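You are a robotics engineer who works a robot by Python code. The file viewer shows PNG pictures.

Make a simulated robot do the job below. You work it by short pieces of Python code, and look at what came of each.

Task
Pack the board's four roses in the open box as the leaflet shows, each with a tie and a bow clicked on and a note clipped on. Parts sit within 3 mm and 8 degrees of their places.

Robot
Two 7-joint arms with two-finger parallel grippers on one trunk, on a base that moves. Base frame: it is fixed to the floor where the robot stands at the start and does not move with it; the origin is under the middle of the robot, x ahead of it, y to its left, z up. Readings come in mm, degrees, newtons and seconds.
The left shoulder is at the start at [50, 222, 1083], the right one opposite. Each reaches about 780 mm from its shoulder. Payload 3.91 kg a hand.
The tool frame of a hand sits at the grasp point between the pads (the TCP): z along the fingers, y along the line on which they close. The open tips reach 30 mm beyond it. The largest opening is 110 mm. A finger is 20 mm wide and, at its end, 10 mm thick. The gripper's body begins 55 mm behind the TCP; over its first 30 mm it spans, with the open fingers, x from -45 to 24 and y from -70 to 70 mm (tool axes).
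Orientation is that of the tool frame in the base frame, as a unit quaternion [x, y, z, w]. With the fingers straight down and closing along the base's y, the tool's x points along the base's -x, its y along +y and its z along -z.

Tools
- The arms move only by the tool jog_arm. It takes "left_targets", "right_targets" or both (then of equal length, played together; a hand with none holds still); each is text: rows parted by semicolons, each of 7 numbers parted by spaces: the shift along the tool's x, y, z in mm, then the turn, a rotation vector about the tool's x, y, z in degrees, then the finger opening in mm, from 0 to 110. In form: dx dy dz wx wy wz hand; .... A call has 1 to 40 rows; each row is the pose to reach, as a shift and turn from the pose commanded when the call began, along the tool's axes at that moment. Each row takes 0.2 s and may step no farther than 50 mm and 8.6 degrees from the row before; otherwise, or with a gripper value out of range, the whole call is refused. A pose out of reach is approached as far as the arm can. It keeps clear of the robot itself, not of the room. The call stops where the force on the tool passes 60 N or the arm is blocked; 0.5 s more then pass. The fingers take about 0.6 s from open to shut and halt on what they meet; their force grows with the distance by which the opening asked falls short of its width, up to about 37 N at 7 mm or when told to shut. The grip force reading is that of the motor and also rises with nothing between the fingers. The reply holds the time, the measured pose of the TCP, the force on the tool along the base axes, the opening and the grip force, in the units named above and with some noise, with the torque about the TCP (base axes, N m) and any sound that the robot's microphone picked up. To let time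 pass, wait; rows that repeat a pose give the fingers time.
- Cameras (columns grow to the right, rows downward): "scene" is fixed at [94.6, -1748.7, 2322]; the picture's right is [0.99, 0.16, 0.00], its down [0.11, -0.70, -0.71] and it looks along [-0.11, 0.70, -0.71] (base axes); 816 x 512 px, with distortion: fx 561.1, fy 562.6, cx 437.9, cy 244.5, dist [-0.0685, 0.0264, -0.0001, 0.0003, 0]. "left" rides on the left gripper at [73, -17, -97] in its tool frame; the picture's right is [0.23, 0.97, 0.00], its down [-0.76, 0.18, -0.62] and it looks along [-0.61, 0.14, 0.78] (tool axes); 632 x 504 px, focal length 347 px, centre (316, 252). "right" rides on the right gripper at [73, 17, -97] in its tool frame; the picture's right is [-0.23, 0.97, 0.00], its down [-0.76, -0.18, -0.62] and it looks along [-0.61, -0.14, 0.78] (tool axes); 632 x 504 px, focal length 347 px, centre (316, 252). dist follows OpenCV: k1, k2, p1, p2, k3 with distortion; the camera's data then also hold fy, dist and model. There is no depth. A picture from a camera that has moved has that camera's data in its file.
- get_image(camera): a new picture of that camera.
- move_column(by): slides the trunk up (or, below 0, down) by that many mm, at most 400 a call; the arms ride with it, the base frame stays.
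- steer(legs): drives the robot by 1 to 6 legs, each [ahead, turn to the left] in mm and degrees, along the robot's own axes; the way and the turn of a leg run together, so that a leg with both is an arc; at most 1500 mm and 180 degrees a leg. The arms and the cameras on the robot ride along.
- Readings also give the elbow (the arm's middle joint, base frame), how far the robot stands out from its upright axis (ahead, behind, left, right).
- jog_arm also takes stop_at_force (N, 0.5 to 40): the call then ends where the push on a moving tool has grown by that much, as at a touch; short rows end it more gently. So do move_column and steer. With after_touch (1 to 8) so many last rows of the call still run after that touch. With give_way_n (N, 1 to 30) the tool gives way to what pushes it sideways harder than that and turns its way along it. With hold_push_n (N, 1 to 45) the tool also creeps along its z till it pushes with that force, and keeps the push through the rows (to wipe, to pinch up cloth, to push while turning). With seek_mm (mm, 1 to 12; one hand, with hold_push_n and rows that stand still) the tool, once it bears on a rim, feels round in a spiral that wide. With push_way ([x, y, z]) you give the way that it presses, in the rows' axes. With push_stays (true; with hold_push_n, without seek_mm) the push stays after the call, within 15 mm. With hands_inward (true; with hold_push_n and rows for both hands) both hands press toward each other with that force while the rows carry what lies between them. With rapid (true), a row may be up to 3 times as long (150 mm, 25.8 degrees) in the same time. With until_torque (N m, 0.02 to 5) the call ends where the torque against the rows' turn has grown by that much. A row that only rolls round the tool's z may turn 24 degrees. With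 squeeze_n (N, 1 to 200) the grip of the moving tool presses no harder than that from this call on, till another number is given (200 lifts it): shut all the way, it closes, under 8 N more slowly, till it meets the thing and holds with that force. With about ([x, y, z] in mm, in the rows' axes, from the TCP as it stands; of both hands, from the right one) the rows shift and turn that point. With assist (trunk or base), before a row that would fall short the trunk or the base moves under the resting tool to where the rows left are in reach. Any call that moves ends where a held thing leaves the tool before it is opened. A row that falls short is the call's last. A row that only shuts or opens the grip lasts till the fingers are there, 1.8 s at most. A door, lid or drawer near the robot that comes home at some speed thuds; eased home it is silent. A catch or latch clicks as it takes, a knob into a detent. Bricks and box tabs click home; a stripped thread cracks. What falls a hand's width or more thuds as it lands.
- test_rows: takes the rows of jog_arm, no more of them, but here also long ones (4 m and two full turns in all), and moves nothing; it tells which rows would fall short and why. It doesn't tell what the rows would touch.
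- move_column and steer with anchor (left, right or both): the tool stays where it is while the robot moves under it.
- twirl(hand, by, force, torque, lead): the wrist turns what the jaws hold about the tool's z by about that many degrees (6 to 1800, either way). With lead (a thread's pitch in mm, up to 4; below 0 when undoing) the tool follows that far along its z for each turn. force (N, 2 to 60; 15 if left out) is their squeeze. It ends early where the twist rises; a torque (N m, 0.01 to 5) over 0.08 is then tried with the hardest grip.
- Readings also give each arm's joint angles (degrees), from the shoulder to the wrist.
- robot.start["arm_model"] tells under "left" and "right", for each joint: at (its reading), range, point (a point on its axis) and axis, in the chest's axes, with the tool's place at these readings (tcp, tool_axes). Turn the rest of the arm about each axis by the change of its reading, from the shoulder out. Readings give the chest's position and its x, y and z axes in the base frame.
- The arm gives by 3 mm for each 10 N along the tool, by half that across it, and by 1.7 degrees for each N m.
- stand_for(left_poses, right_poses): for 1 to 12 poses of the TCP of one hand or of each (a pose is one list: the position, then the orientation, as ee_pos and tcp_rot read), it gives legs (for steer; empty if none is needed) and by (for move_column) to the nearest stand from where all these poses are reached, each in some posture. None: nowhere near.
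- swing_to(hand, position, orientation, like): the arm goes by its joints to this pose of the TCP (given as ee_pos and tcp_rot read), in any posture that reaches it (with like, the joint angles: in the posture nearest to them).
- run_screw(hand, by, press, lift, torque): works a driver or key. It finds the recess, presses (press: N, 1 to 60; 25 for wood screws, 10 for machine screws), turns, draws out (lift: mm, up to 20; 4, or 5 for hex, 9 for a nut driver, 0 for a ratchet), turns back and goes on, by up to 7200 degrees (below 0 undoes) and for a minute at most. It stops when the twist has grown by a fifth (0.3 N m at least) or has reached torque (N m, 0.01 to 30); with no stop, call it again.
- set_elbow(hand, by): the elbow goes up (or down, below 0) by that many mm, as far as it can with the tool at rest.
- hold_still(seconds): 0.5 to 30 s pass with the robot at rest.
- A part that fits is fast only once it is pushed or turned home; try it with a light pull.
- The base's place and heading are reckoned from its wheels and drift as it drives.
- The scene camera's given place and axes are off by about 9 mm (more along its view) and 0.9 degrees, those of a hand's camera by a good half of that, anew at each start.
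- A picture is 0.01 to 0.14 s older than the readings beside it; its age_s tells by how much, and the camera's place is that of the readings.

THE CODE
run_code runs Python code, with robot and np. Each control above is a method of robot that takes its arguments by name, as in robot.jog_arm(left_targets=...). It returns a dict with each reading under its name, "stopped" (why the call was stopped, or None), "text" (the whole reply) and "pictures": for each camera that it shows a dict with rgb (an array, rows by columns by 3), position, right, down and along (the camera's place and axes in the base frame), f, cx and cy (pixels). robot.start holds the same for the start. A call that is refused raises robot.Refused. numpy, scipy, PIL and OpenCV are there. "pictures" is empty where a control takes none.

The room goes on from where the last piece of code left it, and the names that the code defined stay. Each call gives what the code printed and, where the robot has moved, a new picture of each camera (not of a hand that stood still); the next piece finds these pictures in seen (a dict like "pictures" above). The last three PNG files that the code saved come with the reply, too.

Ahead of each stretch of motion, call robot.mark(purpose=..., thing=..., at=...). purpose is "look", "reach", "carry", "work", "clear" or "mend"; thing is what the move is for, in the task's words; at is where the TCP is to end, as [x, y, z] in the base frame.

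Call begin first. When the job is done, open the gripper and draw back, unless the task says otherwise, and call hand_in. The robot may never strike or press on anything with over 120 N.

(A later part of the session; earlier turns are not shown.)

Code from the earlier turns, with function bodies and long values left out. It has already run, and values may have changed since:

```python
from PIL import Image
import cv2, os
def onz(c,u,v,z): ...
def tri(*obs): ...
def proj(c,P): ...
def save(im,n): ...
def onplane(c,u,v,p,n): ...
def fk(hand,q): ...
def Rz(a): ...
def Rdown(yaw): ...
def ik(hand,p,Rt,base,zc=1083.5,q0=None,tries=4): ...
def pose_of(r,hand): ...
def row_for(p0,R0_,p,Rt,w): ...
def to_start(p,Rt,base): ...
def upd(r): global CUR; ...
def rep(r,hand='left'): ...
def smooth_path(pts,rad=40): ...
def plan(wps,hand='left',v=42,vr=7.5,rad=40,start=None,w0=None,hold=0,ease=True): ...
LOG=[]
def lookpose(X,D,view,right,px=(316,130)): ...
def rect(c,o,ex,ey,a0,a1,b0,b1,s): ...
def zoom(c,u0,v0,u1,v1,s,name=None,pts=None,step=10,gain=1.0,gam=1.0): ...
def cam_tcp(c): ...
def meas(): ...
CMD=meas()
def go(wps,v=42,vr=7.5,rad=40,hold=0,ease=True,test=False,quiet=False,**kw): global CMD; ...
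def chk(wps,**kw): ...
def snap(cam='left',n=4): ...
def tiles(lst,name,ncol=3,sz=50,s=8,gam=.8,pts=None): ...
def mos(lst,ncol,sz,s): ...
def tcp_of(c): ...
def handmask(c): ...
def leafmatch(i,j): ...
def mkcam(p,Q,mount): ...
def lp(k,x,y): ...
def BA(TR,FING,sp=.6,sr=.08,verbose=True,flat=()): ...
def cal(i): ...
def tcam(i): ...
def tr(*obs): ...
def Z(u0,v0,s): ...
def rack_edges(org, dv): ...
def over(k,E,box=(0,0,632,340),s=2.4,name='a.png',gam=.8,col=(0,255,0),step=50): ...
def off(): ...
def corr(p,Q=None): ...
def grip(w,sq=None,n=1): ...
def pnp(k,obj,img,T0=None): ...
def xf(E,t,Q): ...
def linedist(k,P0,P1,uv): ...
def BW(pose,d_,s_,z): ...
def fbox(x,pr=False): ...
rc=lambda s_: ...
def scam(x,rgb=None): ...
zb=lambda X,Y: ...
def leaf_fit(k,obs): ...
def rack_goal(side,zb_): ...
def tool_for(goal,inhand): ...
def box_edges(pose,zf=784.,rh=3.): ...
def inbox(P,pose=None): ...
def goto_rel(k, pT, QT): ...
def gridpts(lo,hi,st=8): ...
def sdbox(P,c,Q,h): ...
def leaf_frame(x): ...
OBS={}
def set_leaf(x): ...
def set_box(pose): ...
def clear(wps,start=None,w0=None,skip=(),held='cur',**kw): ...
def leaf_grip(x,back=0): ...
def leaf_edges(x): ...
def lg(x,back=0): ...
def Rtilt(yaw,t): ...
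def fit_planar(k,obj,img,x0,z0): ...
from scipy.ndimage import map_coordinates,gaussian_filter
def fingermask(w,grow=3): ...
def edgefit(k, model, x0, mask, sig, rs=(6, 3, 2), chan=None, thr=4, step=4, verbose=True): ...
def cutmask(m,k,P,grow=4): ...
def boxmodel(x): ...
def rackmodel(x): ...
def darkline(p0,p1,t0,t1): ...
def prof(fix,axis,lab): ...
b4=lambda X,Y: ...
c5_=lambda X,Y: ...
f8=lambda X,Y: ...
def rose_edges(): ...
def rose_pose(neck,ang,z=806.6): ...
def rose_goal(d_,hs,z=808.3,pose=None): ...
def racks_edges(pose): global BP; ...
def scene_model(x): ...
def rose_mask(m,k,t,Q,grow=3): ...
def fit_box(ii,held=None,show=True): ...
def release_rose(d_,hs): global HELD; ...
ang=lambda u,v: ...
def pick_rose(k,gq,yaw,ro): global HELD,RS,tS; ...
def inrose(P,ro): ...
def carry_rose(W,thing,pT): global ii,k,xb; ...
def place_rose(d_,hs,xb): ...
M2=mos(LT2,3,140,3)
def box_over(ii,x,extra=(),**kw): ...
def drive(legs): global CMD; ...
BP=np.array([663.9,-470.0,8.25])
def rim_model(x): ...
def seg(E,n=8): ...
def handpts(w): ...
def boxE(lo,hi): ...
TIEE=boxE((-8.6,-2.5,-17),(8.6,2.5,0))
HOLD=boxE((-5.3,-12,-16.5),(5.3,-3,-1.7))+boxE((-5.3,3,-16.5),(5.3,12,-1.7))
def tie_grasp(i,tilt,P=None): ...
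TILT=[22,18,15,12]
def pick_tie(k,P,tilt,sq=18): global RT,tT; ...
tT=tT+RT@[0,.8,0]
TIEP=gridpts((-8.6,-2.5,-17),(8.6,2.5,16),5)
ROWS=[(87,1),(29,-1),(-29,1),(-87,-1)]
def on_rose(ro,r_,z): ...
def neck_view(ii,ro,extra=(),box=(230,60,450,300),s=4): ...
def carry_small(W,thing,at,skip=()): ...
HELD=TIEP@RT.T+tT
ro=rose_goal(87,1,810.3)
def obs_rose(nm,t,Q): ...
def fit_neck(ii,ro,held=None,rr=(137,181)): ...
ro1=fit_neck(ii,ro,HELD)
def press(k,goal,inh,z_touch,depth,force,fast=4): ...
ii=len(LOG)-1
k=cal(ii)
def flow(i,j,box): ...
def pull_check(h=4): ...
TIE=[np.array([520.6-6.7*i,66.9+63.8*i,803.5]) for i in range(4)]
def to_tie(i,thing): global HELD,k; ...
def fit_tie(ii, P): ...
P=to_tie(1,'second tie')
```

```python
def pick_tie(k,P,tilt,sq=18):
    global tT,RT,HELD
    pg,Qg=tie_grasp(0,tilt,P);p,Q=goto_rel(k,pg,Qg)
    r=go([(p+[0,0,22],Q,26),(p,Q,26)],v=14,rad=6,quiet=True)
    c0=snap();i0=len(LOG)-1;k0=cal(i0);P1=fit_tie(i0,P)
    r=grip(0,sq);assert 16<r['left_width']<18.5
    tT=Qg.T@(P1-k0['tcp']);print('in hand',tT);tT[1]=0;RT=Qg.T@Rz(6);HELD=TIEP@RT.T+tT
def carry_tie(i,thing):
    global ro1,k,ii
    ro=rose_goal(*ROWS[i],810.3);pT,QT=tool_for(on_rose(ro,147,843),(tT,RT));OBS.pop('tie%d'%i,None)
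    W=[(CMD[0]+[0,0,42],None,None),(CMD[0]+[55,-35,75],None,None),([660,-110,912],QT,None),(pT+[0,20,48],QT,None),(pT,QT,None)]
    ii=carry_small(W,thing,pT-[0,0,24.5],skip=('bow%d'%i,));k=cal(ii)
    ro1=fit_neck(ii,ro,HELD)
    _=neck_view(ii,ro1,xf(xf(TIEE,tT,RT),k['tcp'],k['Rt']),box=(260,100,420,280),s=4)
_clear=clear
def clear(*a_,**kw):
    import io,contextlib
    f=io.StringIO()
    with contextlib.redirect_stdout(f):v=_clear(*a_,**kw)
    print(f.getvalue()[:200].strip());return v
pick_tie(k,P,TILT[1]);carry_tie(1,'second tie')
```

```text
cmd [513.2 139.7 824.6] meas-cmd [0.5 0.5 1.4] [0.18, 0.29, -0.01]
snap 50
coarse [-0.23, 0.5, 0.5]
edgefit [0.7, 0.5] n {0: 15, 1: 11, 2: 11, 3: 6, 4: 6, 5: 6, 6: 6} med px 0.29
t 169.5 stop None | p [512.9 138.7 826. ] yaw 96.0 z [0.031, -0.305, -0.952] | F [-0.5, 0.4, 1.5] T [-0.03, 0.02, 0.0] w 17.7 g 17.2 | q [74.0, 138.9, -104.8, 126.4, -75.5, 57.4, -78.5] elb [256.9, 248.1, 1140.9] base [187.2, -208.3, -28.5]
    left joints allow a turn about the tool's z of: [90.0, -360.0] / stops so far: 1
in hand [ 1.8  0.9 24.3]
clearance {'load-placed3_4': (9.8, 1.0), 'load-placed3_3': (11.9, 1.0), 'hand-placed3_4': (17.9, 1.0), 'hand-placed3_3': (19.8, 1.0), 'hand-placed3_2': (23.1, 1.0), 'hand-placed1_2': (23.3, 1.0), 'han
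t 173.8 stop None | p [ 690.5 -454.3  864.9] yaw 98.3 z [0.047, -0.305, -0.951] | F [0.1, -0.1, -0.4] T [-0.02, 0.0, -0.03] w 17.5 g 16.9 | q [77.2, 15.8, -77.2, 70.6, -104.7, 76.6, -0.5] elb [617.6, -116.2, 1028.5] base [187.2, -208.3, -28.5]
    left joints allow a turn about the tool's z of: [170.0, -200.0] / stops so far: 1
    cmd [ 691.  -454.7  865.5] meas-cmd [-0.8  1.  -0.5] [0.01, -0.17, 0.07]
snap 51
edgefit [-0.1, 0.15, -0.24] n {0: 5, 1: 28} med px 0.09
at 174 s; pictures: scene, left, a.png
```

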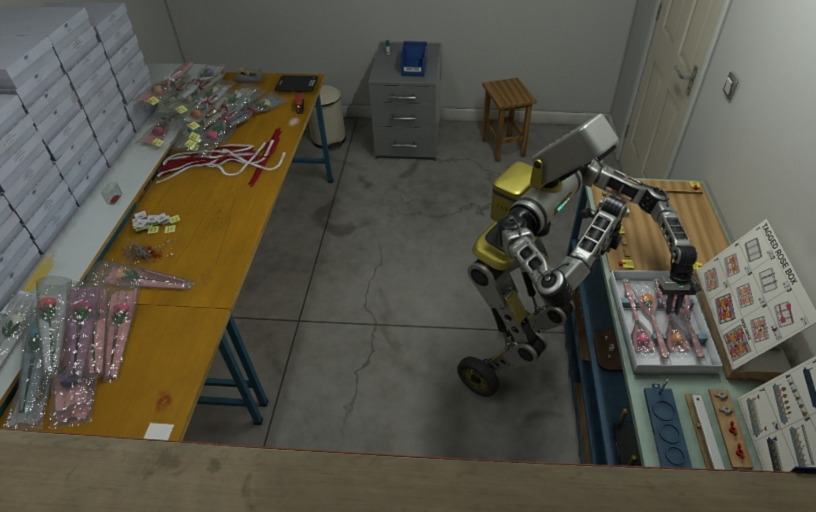

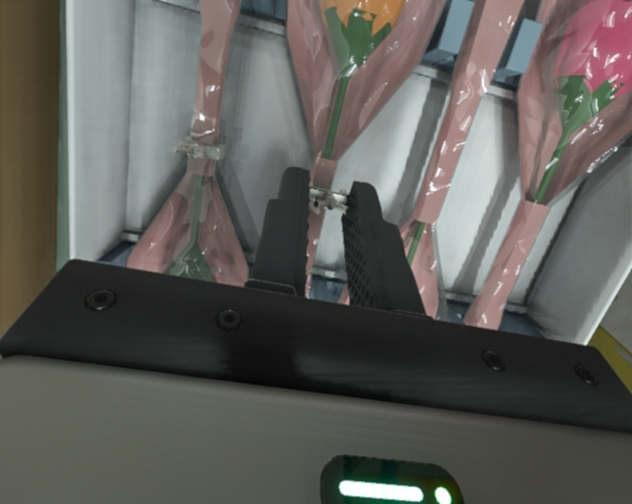

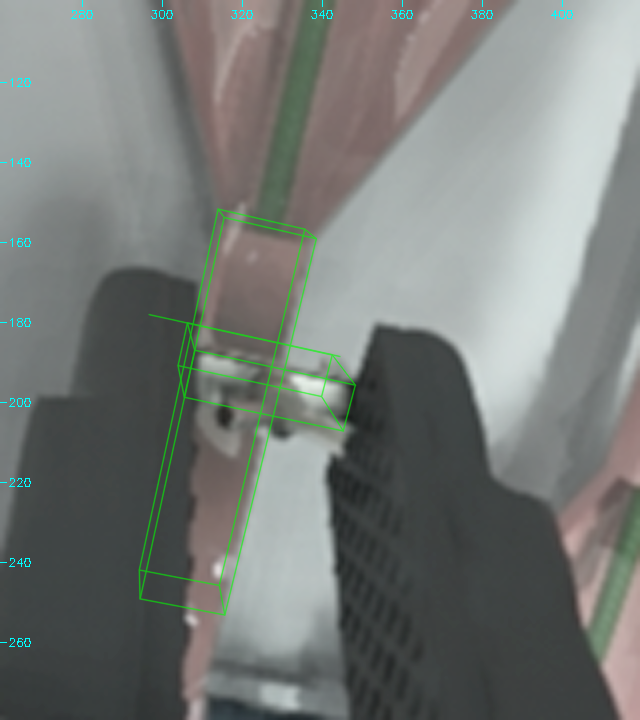

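```python
def shift(i,j,u,v,hu,hv,R_=7):
    f=lambda n:cv2.GaussianBlur(np.float32(LOG[n]['rgb']),(0,0),.8)
    A=f(i)[v-hv:v+hv+1,u-hu:u+hu+1];B=f(j)[max(0,v-hv-R_):v+hv+R_+1,u-hu-R_:u+hu+R_+1]
    res=cv2.matchTemplate(B,A,cv2.TM_SQDIFF);py,px=np.unravel_index(res.argmin(),res.shape)
    sub=lambda a_,b_,c_:.5*(a_-c_)/(a_-2*b_+c_+1e-9)
    dx=sub(*res[py,px-1:px+2]) if 0<px<res.shape[1]-1 else 0;dy=sub(*res[py-1:py+2,px]) if 0<py<res.shape[0]-1 else 0
    return np.array([px-R_+dx,py-R_+dy])
def pull_check(ro,h=4):
    i0=len(LOG)-1;p0=CMD[0].copy();k0=cal(i0)
    robot.mark(purpose='work',thing='light pull on the clip',at=p0.tolist())
    r=go([(p0+[0,0,h],None,None)],v=2,ease=False,quiet=True);print('F',r['left_wrist_force']);c=snap();i1=len(LOG)-1
    k1=dict(k0,position=k0['position']+[0,0,h-1])
    for nm,r_,y_ in(('head',90,0),('taper',112,0),('stem',205,0),('next rose',150,58),('next rose',150,-58)):
        P=ro[0]+ro[1]@[r_,y_,5];u,v=proj(k0,P)[0].round().astype(int)
        if 30<u<600 and 30<v<275:print('  ',nm,(u,v),'moved',shift(i0,i1,u,v,14 if y_==0 else 22,20),'if it stayed behind',proj(k1,P)[0]-proj(k0,P)[0])
    r=go([(p0+[0,0,.6],None,None)],v=2,ease=False,quiet=True)
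r=press(k,on_rose(ro1,147,818.5),(tT,RT),None,0.3,6,fast=3)
if 'snap' in r['text'] and not r['stopped']: pull_check(ro1)
```

```text
shift [  0.9  -1.  -24. ]
t 175.8 stop None | p [ 691.4 -456.8  842.9] yaw 98.3 z [0.047, -0.305, -0.951] | F [0.1, 0.5, 3.4] T [0.0, -0.02, 0.01] w 17.5 g 16.4 | q [75.3, 15.1, -78.1, 68.8, -105.8, 74.1, -1.6] elb [616.1, -119.4, 1020.4] base [187.2, -208.3, -28.5]
    left joints allow a turn about the tool's z of: [170.0, -180.0] / heard: snap / stops so far: 1
    cmd [ 691.9 -455.7  841.2] meas-cmd [-0.4 -0.3  1.8] [-0.04, -0.29, -0.0]
snap 52
part at [ 29.4   0.6 820.4]
    cmd [ 691.9 -455.7  845.2] meas-cmd [-0.4  0.4  0.9] [0.02, -0.35, -0.0]
F [-0.4, -0.1, 0.3]
snap 53
   head (np.int64(361), np.int64(52)) moved [ 0.8 -1.7] if it stayed behind [-1.5  1.4]
   taper (np.int64(346), np.int64(113)) moved [ 0.1 -0. ] if it stayed behind [-1.1  0.1]
   next rose (np.int64(447), np.int64(231)) moved [-2.2 -2.5] if it stayed behind [-2.7 -1.9]
   next rose (np.int64(187), np.int64(176)) moved [ 0.9 -1.8] if it stayed behind [ 2.  -1.1]
    cmd [ 691.9 -455.7  841.8] meas-cmd [-0.5  0.9 -0.1] [0.0, -0.27, -0.04]
at 177 s; pictures: scene, left
```

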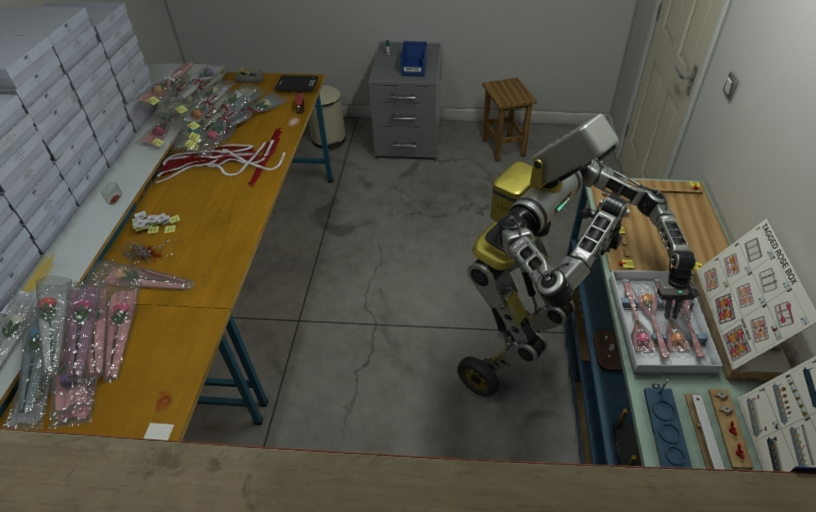

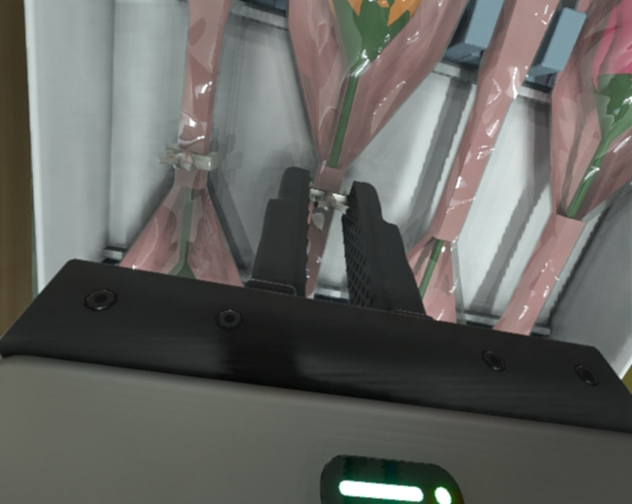

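```python
TIE[2]=np.array([506.6,194.4,803.5]);TIE[3]=np.array([499.9,258,803.5])
P=to_tie(2,'third tie');print(P);os.replace('a.png','b.png')
assert np.linalg.norm(P-TIE[2])<4
pick_tie(k,P,TILT[2]);carry_tie(2,'third tie')
save(np.hstack([np.array(Image.open('b.png'))[:700,:,:3],np.array(Image.open('a.png'))[:700,:,:3]]),'a.png');os.remove('b.png')
```

```text
t 177.8 stop None | p [ 691.3 -455.7  841.7] yaw 98.3 z [0.042, -0.305, -0.951] | F [-0.5, -0.2, -0.2] T [0.02, -0.02, 0.01] w 27.3 g 0.2 | q [75.2, 15.1, -78.0, 68.7, -105.5, 74.2, -1.7] elb [614.8, -117.6, 1017.3] base [187.2, -208.3, -28.5]
    left joints allow a turn about the tool's z of: [170.0, -180.0] / stops so far: 1
clearance {'hand-placed3_3': (8.1, 0.02), 'hand-placed3_4': (9.0, 0.02), 'hand-tie2': (10.3, 1.0), 'hand-bow2': (13.2, 1.0), 'hand-placed3_2': (16.7, 0.02), 'hand-placed1_2': (17.2, 0.02), 'hand-place
t 182.5 stop None | p [505.7 201.7 863.3] yaw 96.0 z [0.026, -0.256, -0.966] | F [0.3, 0.8, 0.0] T [-0.02, -0.01, 0.0] w 27.3 g 0.1 | q [74.5, 144.4, -97.6, 119.1, -70.8, 68.2, -88.4] elb [231.4, 237.8, 1148.4] base [187.2, -208.3, -28.5]
    left joints allow a turn about the tool's z of: [80.0, -360.0] / stops so far: 1
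    cmd [505.8 202.1 861.8] meas-cmd [-0.5  0.2  1.8] [0.09, 0.07, -0.06]
snap 54
coarse [-0.25, -1.0, 1.5]
edgefit [-0.31, 1.53] n {0: 14, 1: 11, 2: 11, 3: 6, 4: 6, 5: 6, 6: 6} med px 0.22
[506.3 195.9 803.5]
    cmd [506.  203.4 824. ] meas-cmd [1.4 0.5 1.4] [0.03, 0.22, -0.17]
snap 55
coarse [-0.21, 0.5, 0.0]
edgefit [0.29, 0.22] n {0: 14, 1: 11, 2: 11, 3: 6, 4: 6, 5: 6, 6: 6} med px 0.36
t 184.6 stop None | p [506.2 204.4 825.4] yaw 95.9 z [0.023, -0.256, -0.966] | F [-1.9, -0.7, -0.2] T [-0.01, 0.07, 0.01] w 17.4 g 17.9 | q [78.2, 141.2, -106.5, 116.4, -75.7, 63.5, -88.7] elb [242.4, 245.9, 1134.9] base [187.2, -208.3, -28.5]
    left joints allow a turn about the tool's z of: [80.0, -360.0] / stops so far: 1
in hand [ 1.7  1.6 23.1]
clearance {'load-placed4_4': (9.8, 1.0), 'load-placed4_3': (11.8, 1.0), 'hand-placed4_3': (13.3, 1.0), 'hand-placed4_4': (17.4, 1.0), 'hand-placed4_2': (19.3, 1.0), 'load-placed4_2': (23.3, 0.98), 'ha
t 189.3 stop None | p [ 634.4 -469.3  865.3] yaw 98.1 z [0.033, -0.255, -0.966] | F [0.0, -0.1, 0.8] T [-0.03, -0.04, 0.0] w 17.3 g 18.1 | q [76.5, 12.2, -78.2, 76.5, -107.1, 80.6, 8.7] elb [610.6, -132.7, 1025.2] base [187.2, -208.3, -28.5]
    left joints allow a turn about the tool's z of: [180.0, -190.0] / stops so far: 1
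    cmd [ 634.4 -468.6  864.9] meas-cmd [-0.2  0.9  0.6] [0.02, 0.2, -0.19]
snap 56
edgefit [-0.03, 0.05, -0.3] n {0: 30, 1: 34} med px 0.07
at 189 s; pictures: scene, left, a.png
```

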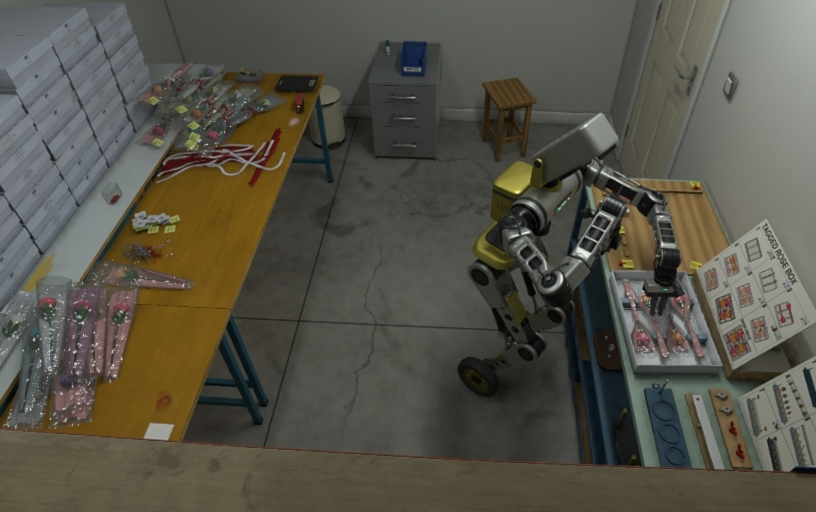

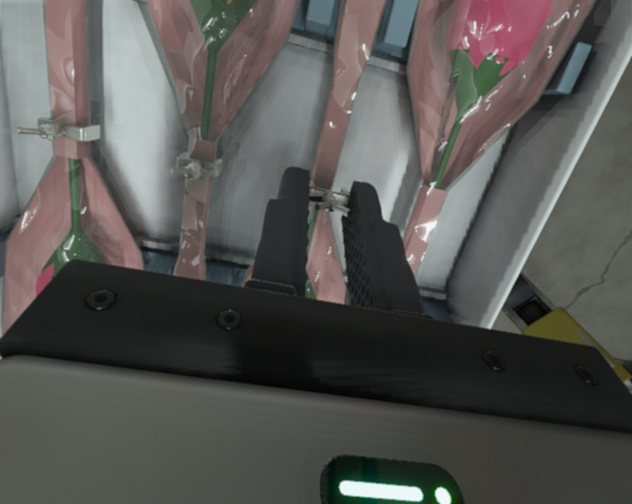

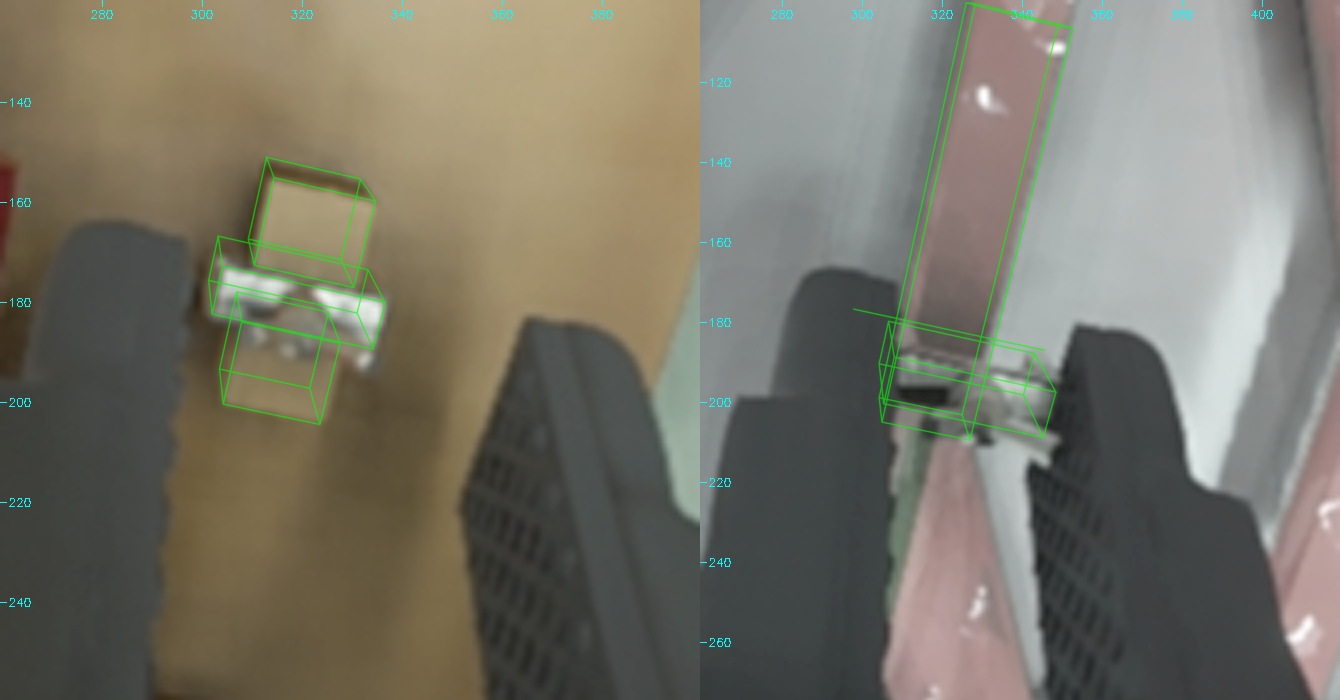

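```python
r=press(k,on_rose(ro1,147,818.5),(tT,RT),None,0.3,6,fast=3)
assert 'snap' in r['text'] and not r['stopped']
pull_check(ro1)
TIE[3]=np.array([499.5,259.5,803.5]);TILT[3]=10
P=to_tie(3,'fourth tie');print(P)
```

```text
shift [  0.1  -0.9 -25.1]
t 191.3 stop None | p [ 634.1 -469.1  841.9] yaw 98.5 z [0.046, -0.254, -0.966] | F [0.6, 0.7, 3.1] T [0.02, 0.01, 0.03] w 17.3 g 17.9 | q [74.4, 11.8, -79.7, 75.7, -109.2, 78.1, 9.1] elb [610.1, -134.2, 1014.3] base [187.2, -208.3, -28.5]
    left joints allow a turn about the tool's z of: [180.0, -190.0] / heard: snap / stops so far: 1
    cmd [ 634.5 -469.5  839.5] meas-cmd [-0.4  0.4  1.5] [0.01, -0.11, 0.12]
snap 57
part at [-29.2  -2.5 819.1]
    cmd [ 634.5 -469.5  843.5] meas-cmd [-0.5  0.7 -0.1] [0.07, -0.02, 0.09]
F [0.3, -0.1, 0.0]
snap 58
   taper (np.int64(307), np.int64(270)) moved [-0.2  0.1] if it stayed behind [-0.2 -2.9]
   stem (np.int64(365), np.int64(45)) moved [-0.8 -0.5] if it stayed behind [-1.5  1.2]
   next rose (np.int64(187), np.int64(159)) moved [ 1.3 -1.6] if it stayed behind [ 2.1 -1.2]
   next rose (np.int64(453), np.int64(219)) moved [-2.  -2.6] if it stayed behind [-2.8 -2.1]
    cmd [ 634.5 -469.5  840.1] meas-cmd [-0.2  1.1 -0.3] [0.11, -0.05, 0.11]
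t 193.3 stop None | p [ 634.1 -469.   839.7] yaw 98.5 z [0.046, -0.254, -0.966] | F [0.3, -1.1, -0.3] T [0.0, -0.04, 0.01] w 27.5 g 0.1 | q [74.4, 11.9, -79.7, 75.7, -109.2, 78.1, 9.1] elb [607.8, -132.7, 1015.1] base [187.2, -208.3, -28.5]
    left joints allow a turn about the tool's z of: [180.0, -190.0] / stops so far: 1
clearance {'hand-placed4_3': (4.3, 0.01), 'hand-placed4_4': (8.5, 0.01), 'hand-tie3': (11.4, 1.0), 'hand-bow3': (14.0, 1.0), 'hand-placed4_2': (16.6, 0.01), 'hand-placed3_2': (17.3, 0.01), 'hand-place
t 198.1 stop None | p [499.9 265.3 863.4] yaw 95.9 z [0.016, -0.173, -0.985] | F [-1.4, 0.3, 0.5] T [0.05, -0.01, -0.02] w 27.5 g 0.1 | q [77.3, 144.4, -98.4, 109.2, -74.5, 72.5, -95.8] elb [230.9, 238.8, 1138.3] base [187.2, -208.3, -28.5]
    left joints allow a turn about the tool's z of: [80.0, -360.0] / stops so far: 1
    cmd [499.  264.7 862.3] meas-cmd [ 0.5  1.5 -0. ] [-0.12, 0.09, 0.01]
snap 59
coarse [-0.24, 1.0, 0.5]
edgefit [1.21, 0.93] n {0: 14, 1: 11, 2: 11, 3: 4, 4: 6, 5: 6, 6: 6} med px 0.17
[500.7 260.4 803.5]
at 198 s; pictures: scene, left, a.png
```

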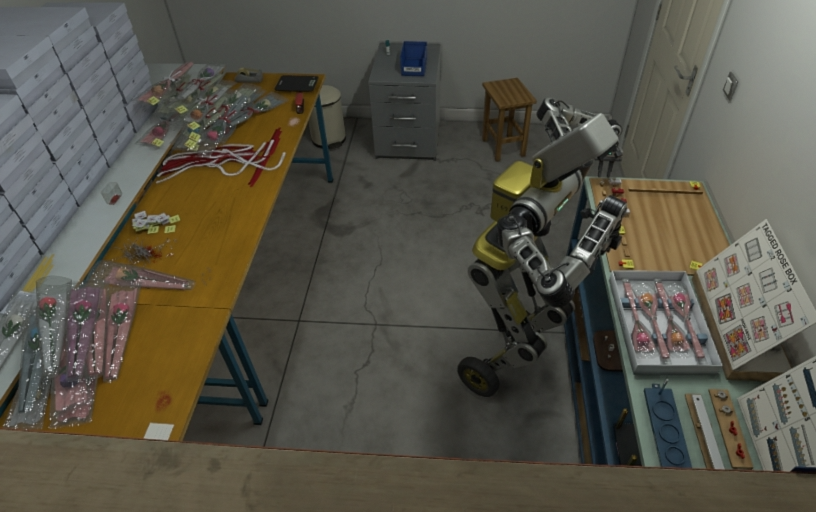

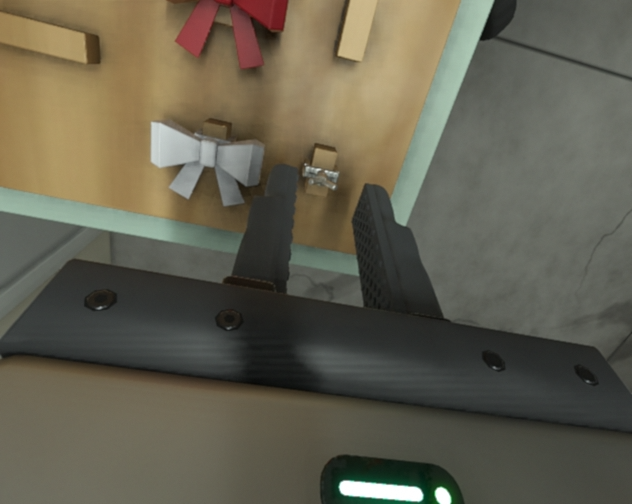

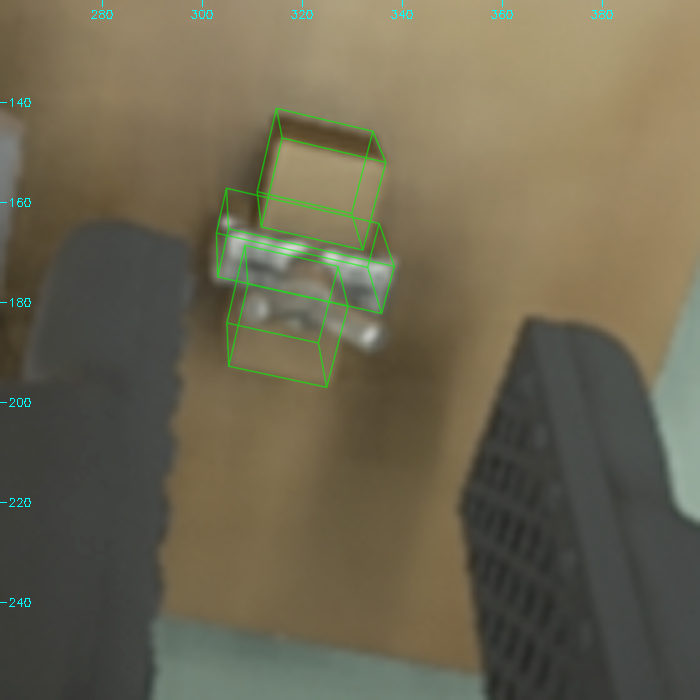

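```python
pick_tie(k,P+[-.7,0,0],TILT[3]);carry_tie(3,'fourth tie')
```

```text
cmd [499.  264.1 826.4] meas-cmd [0.9 1.4 1.4] [0.09, 0.22, 0.16]
snap 60
coarse [-0.27, 0.5, 0.0]
edgefit [0.7, 0.66] n {0: 14, 1: 11, 2: 11, 3: 4, 4: 6, 5: 6, 6: 5} med px 0.24
t 200.3 stop None | p [499.6 264.  828. ] yaw 96.1 z [0.016, -0.167, -0.986] | F [-0.1, -0.3, 0.0] T [0.0, -0.02, -0.02] w 17.5 g 17.8 | q [79.1, 142.5, -104.5, 108.5, -77.9, 67.8, -95.1] elb [235.5, 241.3, 1127.0] base [187.2, -208.3, -28.5]
    left joints allow a turn about the tool's z of: [70.0, -360.0] / stops so far: 1
in hand [ 0.2 -0.3 24.7]
clearance {'load-placed2_4': (9.8, 1.0), 'load-placed2_3': (11.8, 1.0), 'hand-placed2_3': (19.1, 1.0), 'hand-placed2_4': (19.9, 1.0), 'hand-placed2_2': (21.8, 1.0), 'hand-placed4_2': (24.5, 1.0), 'loa
t 205.4 stop None | p [ 576.7 -476.7  866.3] yaw 98.4 z [0.023, -0.175, -0.984] | F [0.7, -0.2, -1.0] T [-0.03, 0.0, -0.02] w 17.4 g 18.0 | q [76.6, 7.3, -79.3, 80.7, -107.7, 86.8, 17.9] elb [600.5, -154.4, 1027.2] base [187.2, -208.3, -28.5]
    left joints allow a turn about the tool's z of: [190.0, -160.0] / stops so far: 1
    cmd [ 576.9 -476.1  867.2] meas-cmd [ 0.4  0.7 -1.2] [-0.21, 0.14, 0.1]
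snap 61
edgefit [-0.59, 0.1, -0.34] n {0: 7, 1: 21} med px 0.07
at 205 s; pictures: scene, left, a.png
```

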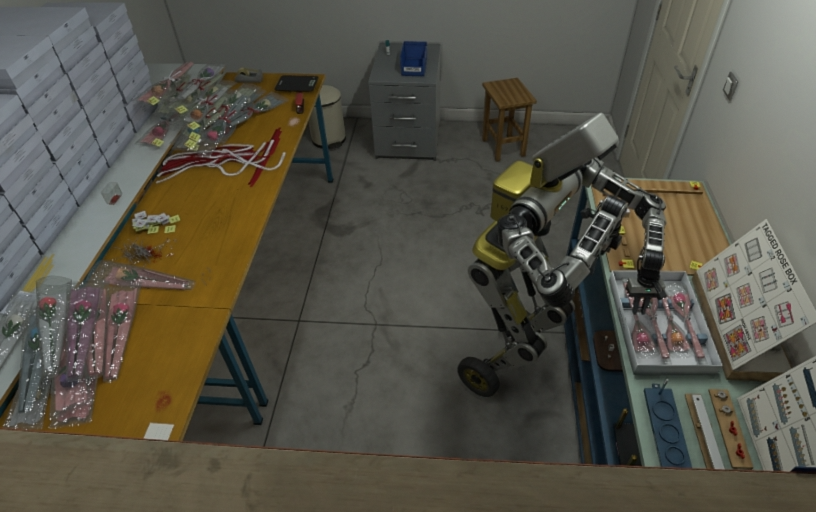

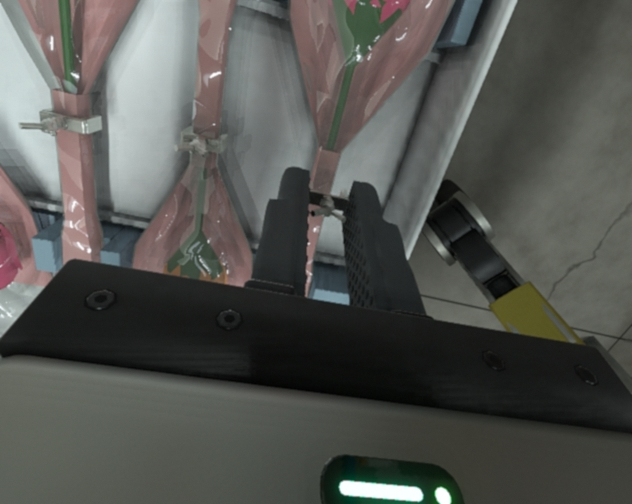

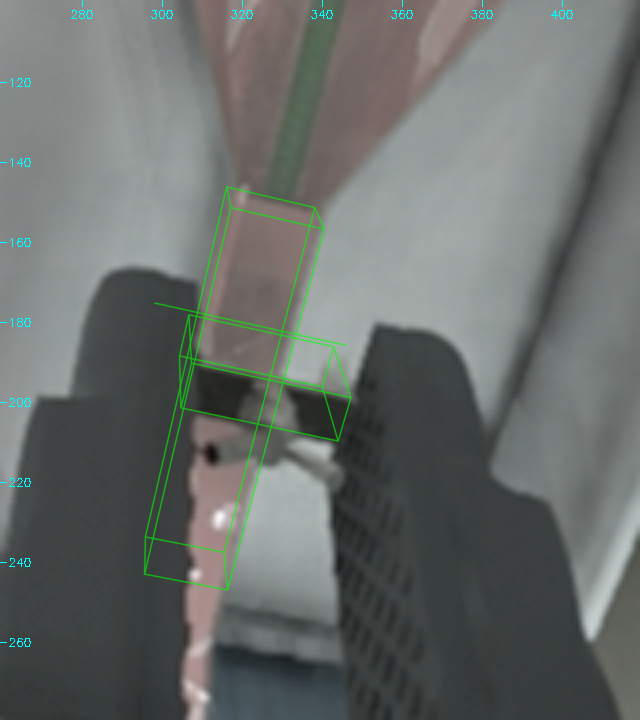

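```python
r=press(k,on_rose(ro1,146,818.5),(tT,RT),None,0.3,6,fast=3)
assert 'snap' in r['text'] and not r['stopped']
pull_check(ro1)
LBw=[(43,213,165),(45,185,185),(49,208,168),(59,207,160)]
tiles(LBw,'a.png',ncol=2,sz=160,s=4,gam=.9)
```

```text
shift [  0.4  -1.6 -23.3]
t 207.3 stop None | p [ 576.2 -477.2  845.1] yaw 98.3 z [0.032, -0.164, -0.986] | F [-0.3, 0.9, -1.0] T [-0.01, -0.02, 0.04] w 17.4 g 17.9 | q [74.8, 6.6, -81.1, 79.3, -109.5, 84.9, 17.6] elb [596.5, -159.1, 1016.5] base [187.2, -208.3, -28.5]
    left joints allow a turn about the tool's z of: [190.0, -180.0] / stops so far: 1
    cmd [ 577.2 -477.7  843.7] meas-cmd [-1.2  2.1  0.9] [0.15, -0.23, 0.15]
snap 62
part at [-87.6   2.7 820.3]
Traceback (most recent call last):
  File "code87", line 3, in <module>
    assert 'snap' in r['text'] and not r['stopped']
           ^^^^^^^^^^^^^^^^^^^^^^^^^^^^^^^^^^^^^^^^
AssertionError
at 207 s; pictures: scene, left
```

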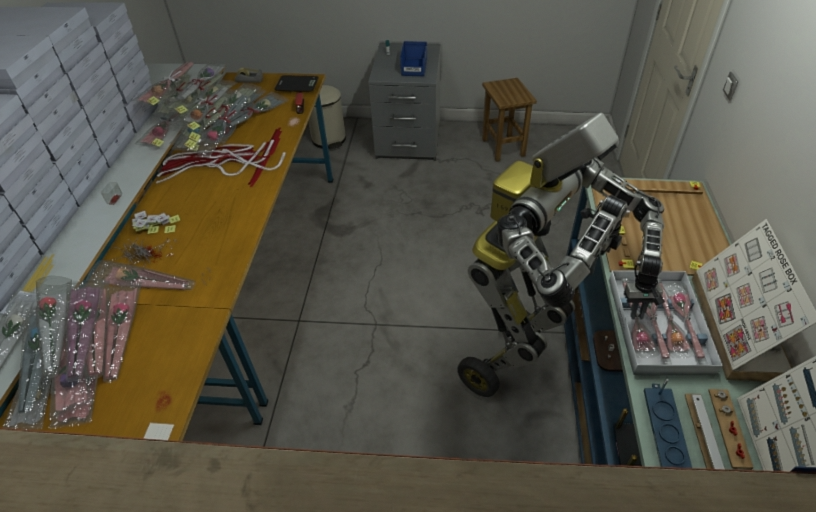

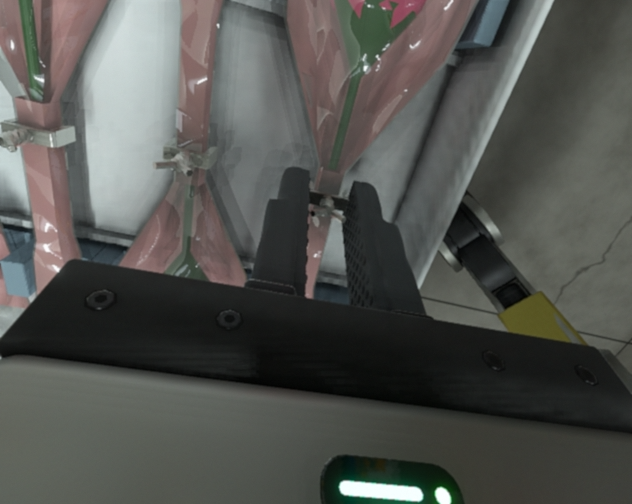

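```python
robot.mark(purpose='work',thing='fourth tie',at=(CMD[0]-[0,0,3]).tolist())
r=go([(CMD[0]+[0,0,-4],None,None)],v=1.2,ease=False,stop_at_force=5);c=snap();k_=cal(len(LOG)-1);print(inbox(k_['tcp']+k_['Rt']@tT))
if 'snap' in r['text']: pull_check(ro1)
LBw=[(43,213,165),(45,185,185),(49,208,168),(59,207,160)]
tiles(LBw,'a.png',ncol=2,sz=160,s=4,gam=.9)
```

```text
t 208.9 stop stopped in row 4 (left hand): the force on the tool changed by as much as was asked; the commanded pose now lies on the row's line, as far along as the tool got | p [ 576.7 -476.6  842.8] yaw 98.3 z [0.033, -0.166, -0.986] | F [0.0, 1.0, 1.6] T [0.01, -0.02, 0.01] w 17.4 g 18.0 | q [74.8, 6.6, -81.2, 79.3, -109.6, 84.8, 17.6] elb [596.5, -159.1, 1016.5] base [187.2, -208.3, -28.5]
    left joints allow a turn about the tool's z of: [190.0, -180.0] / heard: snap / stops so far: 1 / stopped in row 4 (left hand): the force on the tool changed by as much as was asked; the commanded pose now lies on the row's line, as far along as the tool got
    cmd [ 577.2 -477.7  839.7] meas-cmd [-0.7  2.2  3.1] [0.11, -0.33, 0.16]
snap 63
[-87.    2.8 818.5]
    cmd [ 576.5 -475.5  846.8] meas-cmd [-0.  -1.6 -0.7] [0.05, 0.15, -0.05]
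F [0.3, 0.2, 0.4]
snap 64
   head (np.int64(364), np.int64(45)) moved [0.2 0.1] if it stayed behind [-1.3  0.3]
   taper (np.int64(347), np.int64(110)) moved [ 0.  -0.1] if it stayed behind [-0.8 -1. ]
   next rose (np.int64(447), np.int64(229)) moved [-3.8 -2.4] if it stayed behind [-2.3 -2.8]
   next rose (np.int64(185), np.int64(172)) moved [ 1.2 -0.5] if it stayed behind [ 2.2 -2. ]
    cmd [ 576.5 -475.4  843.4] meas-cmd [-0.5 -2.3 -0.3] [0.02, 0.13, -0.04]
at 210 s; pictures: scene, a.png
```

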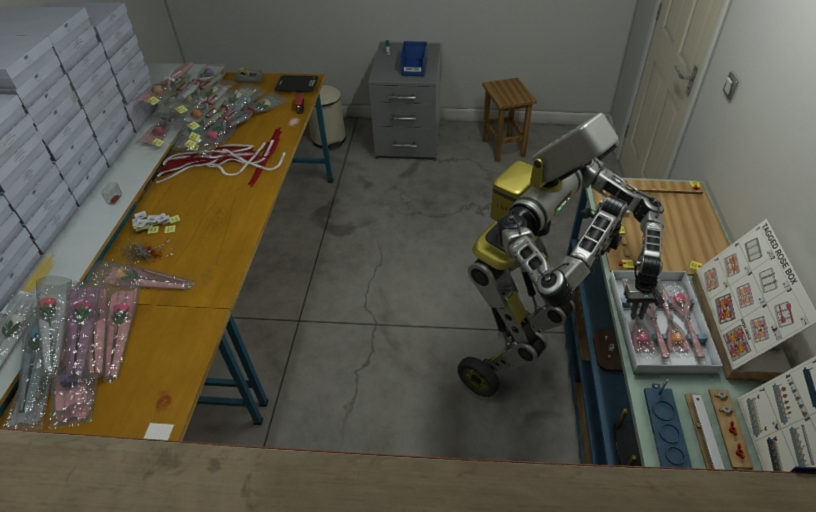

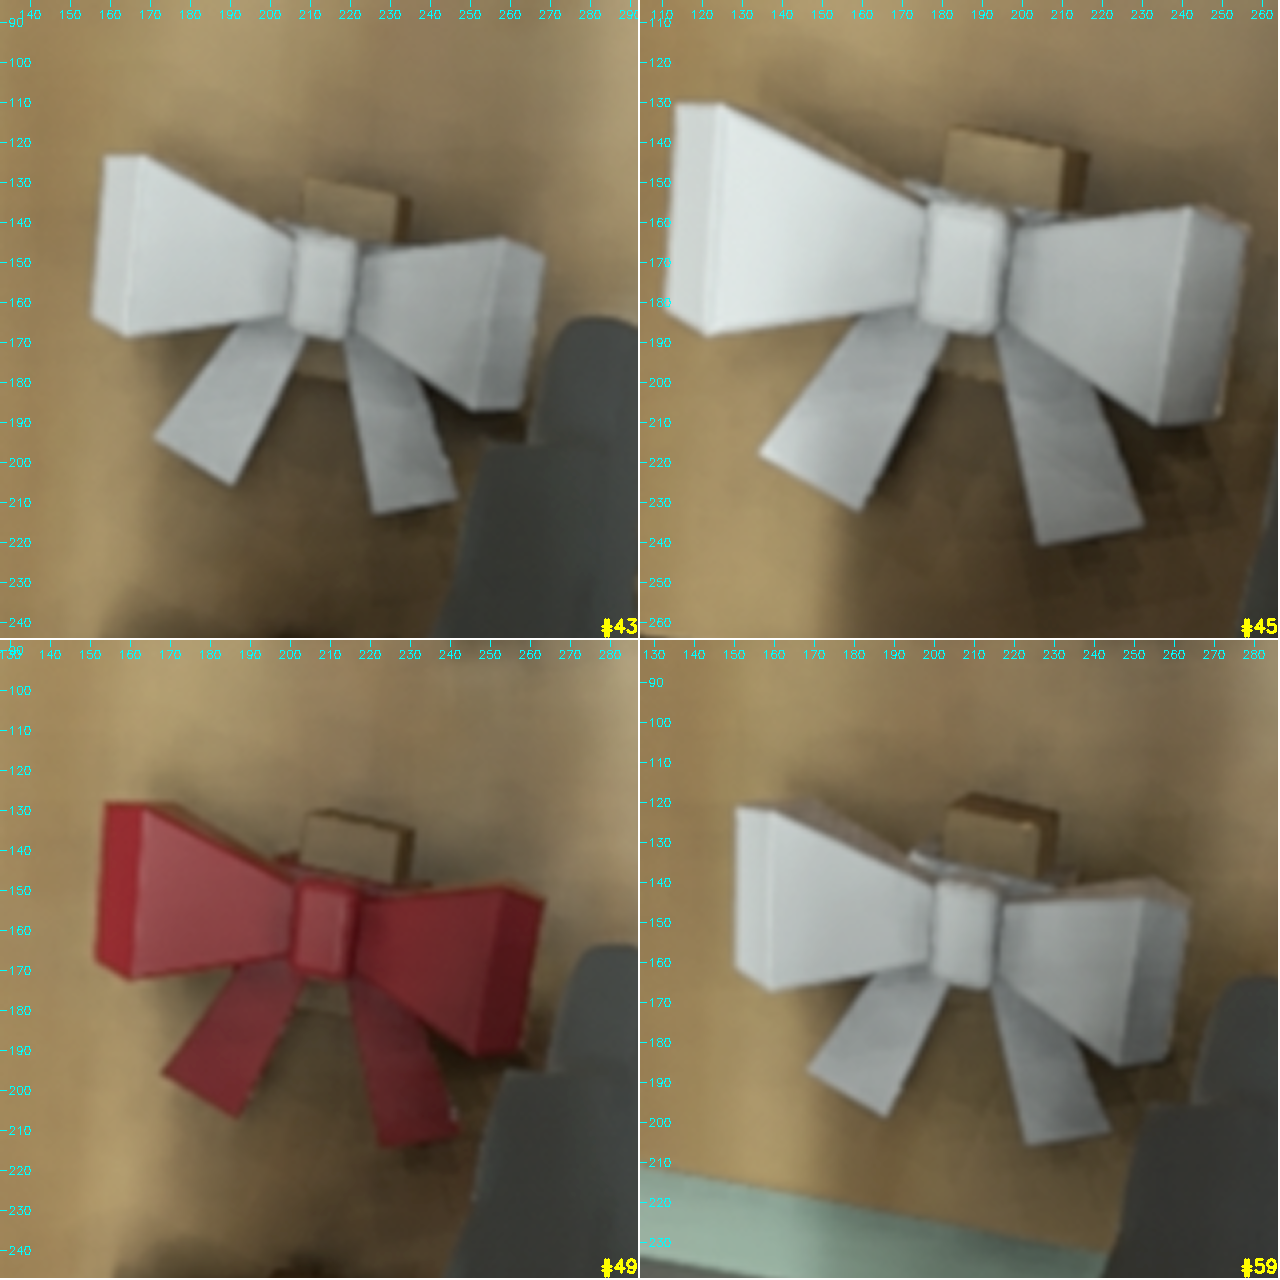

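```python
M3=mos(LBw,2,160,4)
F={'ridge+-':[M3(146,155),M3(724,104),M2(163,131),M2(567,140)],'ridge++':[M3(126,337),M3(707,336),M2(102,240),M2(483,276)],
'end+-':[M3(104,157),M3(677,104),M2(127,124),M2(518,128)],'end++':[M3(91,318),M3(665,308),M2(77,224),M2(446,258)],
'ridge--':[M3(505,237),M3(1193,206),M2(380,191)],'ridge-+':[M3(470,410),M3(1156,426),M2(305,292),M2(742,335)],'end--':[M3(545,255),M3(1245,232),M2(388,194)],'end-+':[M3(520,408),M3(1222,416),M2(322,288)],
'kn0':[M3(298,228),M3(932,203),M2(228,172),M2(650,184)],'kn2':[M3(348,340),M3(992,334),M2(236,238),M2(652,262)],
't0':[M3(233,487),M3(860,512),M2(97,309),M2(455,343)],'t1':[M3(374,515),M3(1038,546),M2(182,329),M2(559,364)],'t2':[M3(458,498),M3(1145,525),M2(237,323),M2(634,357)],
'B+':[M3(306,178),M3(950,128),M2(212,112),M2(622,101)],'B-':[M3(398,194),M3(1063,147),M2(269,126),M2(696,120)],'clip+':[M3(277,218),M3(905,180),M2(197,148),M2(597,152)]}
FP={}
for n in F:
    FP[n],res=tr(*F[n]);print(n,FP[n],Rz(-6.2)@FP[n],res)
```

```text
ridge+- [595.9  65.2 814.9] [599.5   0.4 814.9] [0.1, 0.6, 0.3, 0.4]
ridge++ [593.8  85.  815.3] [599.5  20.4 815.3] [0.0, 0.4, 0.7, 0.5]
end+- [600.8  66.7 812.4] [604.5   1.4 812.4] [0.2, 0.6, 0.3, 0.2]
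end++ [598.6  84.6 813.3] [604.2  19.4 813.3] [0.1, 0.8, 0.6, 0.7]
ridge-- [555.9  60.6 816. ] [559.2   0.2 816. ] [0.2, 0.6, 0.4]
ridge-+ [554.2  80.8 815.7] [559.7  20.5 815.7] [0.4, 0.6, 0.3, 0.2]
end-- [551.2  61.3 812.2] [554.6   1.4 812.2] [0.2, 0.3, 0.3]
end-+ [548.8  79.4 811.5] [554.2  19.6 811.5] [0.4, 1.0, 0.9]
kn0 [578.9  67.8 811.1] [582.9   4.9 811.1] [0.4, 0.4, 0.4, 0.1]
kn2 [570.6  77.4 812. ] [575.6  15.4 812. ] [0.5, 0.1, 0.1, 0.5]
t0 [580.8 100.9 804.5] [588.3  37.6 804.5] [0.0, 0.5, 0.3, 0.3]
t1 [563.1  98.9 804.7] [570.5  37.5 804.7] [0.2, 0.3, 0.1, 0.2]
t2 [553.5  93.7 804.6] [560.3  33.4 804.6] [0.3, 0.6, 0.3, 0.3]
B+ [581.7  62.  800.2] [585.   -1.2 800.2] [0.3, 0.6, 0.3, 0.3]
B- [570.8  60.4 800.6] [574.   -1.6 800.6] [0.0, 0.8, 0.3, 0.6]
clip+ [583.1  67.6 804.9] [587.    4.2 804.9] [0.1, 0.5, 0.1, 0.6]
at 210 s; pictures: none, as the robot has not moved
```

```python
A3=lambda *p:np.array(p,float)
BOWE=[]
for sg in(1,-1):
    BOWE+=[(A3(25*sg,-9,7.4),A3(25*sg,9,7.4)),(A3(20*sg,-10.1,10.5),A3(20*sg,10.1,10.5)),(A3(20*sg,-10.1,10.5),A3(4.5*sg,-5,5.5)),(A3(20*sg,10.1,10.5),A3(4.5*sg,5,5.5)),(A3(8.9*sg,27.1,-.4),A3(19.1*sg,23,-.4)),(A3(8.9*sg,27.1,-.4),A3(2.2*sg,7,1.5)),(A3(19.1*sg,23,-.4),A3(12.5*sg,10,1))]
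BOWE+=boxE((-3.7,-5.3,6.4),(3.7,5.3,6.5))[:12]
BOWP=np.vstack([gridpts((-25,-10,0),(25,10,11),5),gridpts((-19,10,-1),(19,27,1),5),gridpts((-8.6,-6,-17),(8.6,6,0),5)])
BOW=[np.array([574.9-6.9*i,72.9+63.9*i,805.]) for i in range(4)]
def fit_bow(ii,P,red,yaw=6.2,k=None,m=None):
    k=cal(ii) if k is None else k;m=fingermask(LOG[ii]['w'],2) if m is None else m;rgb=k['rgb'].astype(float)
    ch=(rgb[...,0]-2*rgb[...,1]+.5*rgb[...,2])/(rgb.mean(2)+15)*100 if red else (rgb[...,2]-rgb[...,0])/(rgb.mean(2)+15)*150
    def model(x):
        Q=Rz(yaw+x[2]);t=P+[x[0],x[1],0];W=lambda *p:t+Q@A3(*p);E=[]
        for sg in(1,-1):
            ex=Q[:,0]*sg;ey=Q[:,1]
            E+=[(W(25*sg,-8,7.2),W(25*sg,8,7.2),ex),(W(9.6*sg,26.8,-.4),W(18.4*sg,23.3,-.4),ey),(W(8.6*sg,26.2,-.3),W(4.9*sg,15,.8),-ex),(W(18.7*sg,22.3,-.3),W(14.8*sg,14.5,.5),ex)]
        return E
    G=np.array([[x_,y_,8] for x_ in(-23,-20,-15,-10,0,10,15,20,23) for y_ in(-4,0,4)]+[[x_*s_,y_,0] for s_ in(1,-1) for x_,y_ in((13.5,23.5),(11,24),(16,21.5),(11,17))]);G2=np.array([[x_*s_,y_,z_] for s_ in(1,-1) for x_,y_,z_ in((28,-5,7),(28,0,7),(28,5,7),(15,28,0),(21,20,0),(5,24,0),(12,30,0),(19,-14,8),(10,-11,7))]);best=None
    for dx in np.arange(-5,5.1,.5):
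        for dy in np.arange(-6,6.1,.5):
            def f(G):
                uv=proj(k,G@Rz(yaw).T+P+[dx,dy,0]);ok=map_coordinates(m,uv[:,::-1].T,order=0)>0
                return map_coordinates(ch,uv[ok][:,::-1].T,order=1).mean() if ok.any() else 0
            v=f(G2)-f(G)
            if best is None or v<best[0]:best=(v,dx,dy)
    x=edgefit(k,model,[best[1],best[2],0],m,np.array([2,2.,1.5]),rs=(4,2.5,2),chan=ch,step=.8,thr=3)
    return P+[x[0],x[1],0],yaw+x[2]
print(fit_bow(43,BOW[0],0),fit_bow(49,BOW[1],1),fit_bow(54,BOW[2],1),fit_bow(59,BOW[3],0))
BJ={0:((-87,-1),96.2,12,0),1:((29,-1),96.2,18,1),2:((-29,1),276.2,15,1),3:((87,1),276.2,22,0)}
def bow_grasp(i,P):
    Q=Rtilt(BJ[i][1],BJ[i][2]);return np.array([P[0],P[1],810.])-Q[:,2]*24,Q
for i,(d_,hs) in enumerate(ROWS):OBS['ptie%d'%i]=(BW(BP,d_,-2*hs,818),Rz(BP[2]),np.array([8.6,2.6,17.]))
def to_bow(i,thing,wopen):
    global k,HELD
    robot.mark(purpose='clear',thing='clipped part',at=(CMD[0]+[0,0,50]).tolist())
    r=grip(wopen);HELD=None
    pg,Qg=bow_grasp(i,BOW[i]);rot=BJ[i][1]>200
    Qm=Rtilt(186,8) if rot else Qg
    W=[(CMD[0]+[0,0,35],None,wopen),(CMD[0]+[0,40,75],None,wopen),([665,-130,915],Qm,60),(pg+[35,-30,75],Qg,62),(pg+[0,0,36],Qg,62)]
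    clear(W,rad=50,skip=('table',))
    robot.mark(purpose='reach',thing=thing,at=pg.tolist())
    r=go(W,rad=50,vr=8,test=True);c=snap();k=cal(len(LOG)-1)
    P,yw=fit_bow(len(LOG)-1,BOW[i],BJ[i][3])
    _=over(k,xf(BOWE,P,Rz(yw)),box=(220,90,430,270),s=4,step=20)
    return P,yw
P,yw=to_bow(0,'first white bow',27);print(P,yw)
```

```text
edgefit [0.17, 0.44, -0.04] n {0: 20, 1: 11, 2: 14, 3: 10, 4: 15, 6: 13} med px 0.49
edgefit [-0.96, -0.72, 0.12] n {0: 20, 1: 11, 2: 14, 3: 10, 4: 12, 6: 14} med px 0.33
edgefit [-0.37, 1.07, 0.35] n {0: 20, 1: 11, 2: 14, 3: 10, 4: 12, 6: 14} med px 0.23
edgefit [0.75, 2.27, -0.05] n {0: 20, 1: 11, 2: 14, 3: 10, 4: 15, 5: 2, 6: 14} med px 0.5
(array([575.1,  73.3, 805. ]), np.float64(6.158668269728521)) (array([567. , 136.1, 805. ]), np.float64(6.318392479450875)) (array([560.7, 201.8, 805. ]), np.float64(6.551575229652168)) (array([555. , 266.9, 805. ]), np.float64(6.150796187139041))
t 210.8 stop None | p [ 576.  -478.6  842.7] yaw 98.3 z [0.032, -0.164, -0.986] | F [0.2, -1.0, 0.3] T [0.01, 0.02, 0.0] w 27.4 g 0.1 | q [74.8, 6.4, -81.2, 79.1, -109.5, 84.8, 17.5] elb [594.7, -159.3, 1016.8] base [187.2, -208.3, -28.5]
    left joints allow a turn about the tool's z of: [190.0, -180.0] / stops so far: 1
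clearance {'hand-ptie3': (4.8, 0.02), 'hand-placed2_3': (7.5, 0.02), 'hand-placed2_4': (10.7, 0.02), 'hand-placed2_2': (17.3, 0.02), 'hand-placed4_2': (17.7, 0.02), 'hand-bow0': (18.6, 1.0), 'hand-pla
t 215.0 stop None | p [576.   75.7 869.1] yaw 96.0 z [0.016, -0.205, -0.979] | F [0.2, -0.5, -0.2] T [-0.01, -0.02, 0.0] w 61.8 g 0.0 | q [64.9, 123.3, -84.5, 130.4, -79.6, 61.9, -52.2] elb [344.4, 256.1, 1160.6] base [187.2, -208.3, -28.5]
    left joints allow a turn about the tool's z of: [120.0, -230.0] / stops so far: 1
    cmd [574.4  77.9 869.5] meas-cmd [ 2.  -1.6 -0.5] [0.1, 0.36, -0.23]
snap 65
edgefit [-0.04, 0.47, -0.49] n {0: 19, 1: 11, 2: 14, 3: 10, 4: 19, 5: 11, 6: 14, 7: 10} med px 0.82
[574.9  73.4 805. ] 5.706352639325734
at 215 s; pictures: scene, left, a.png
```

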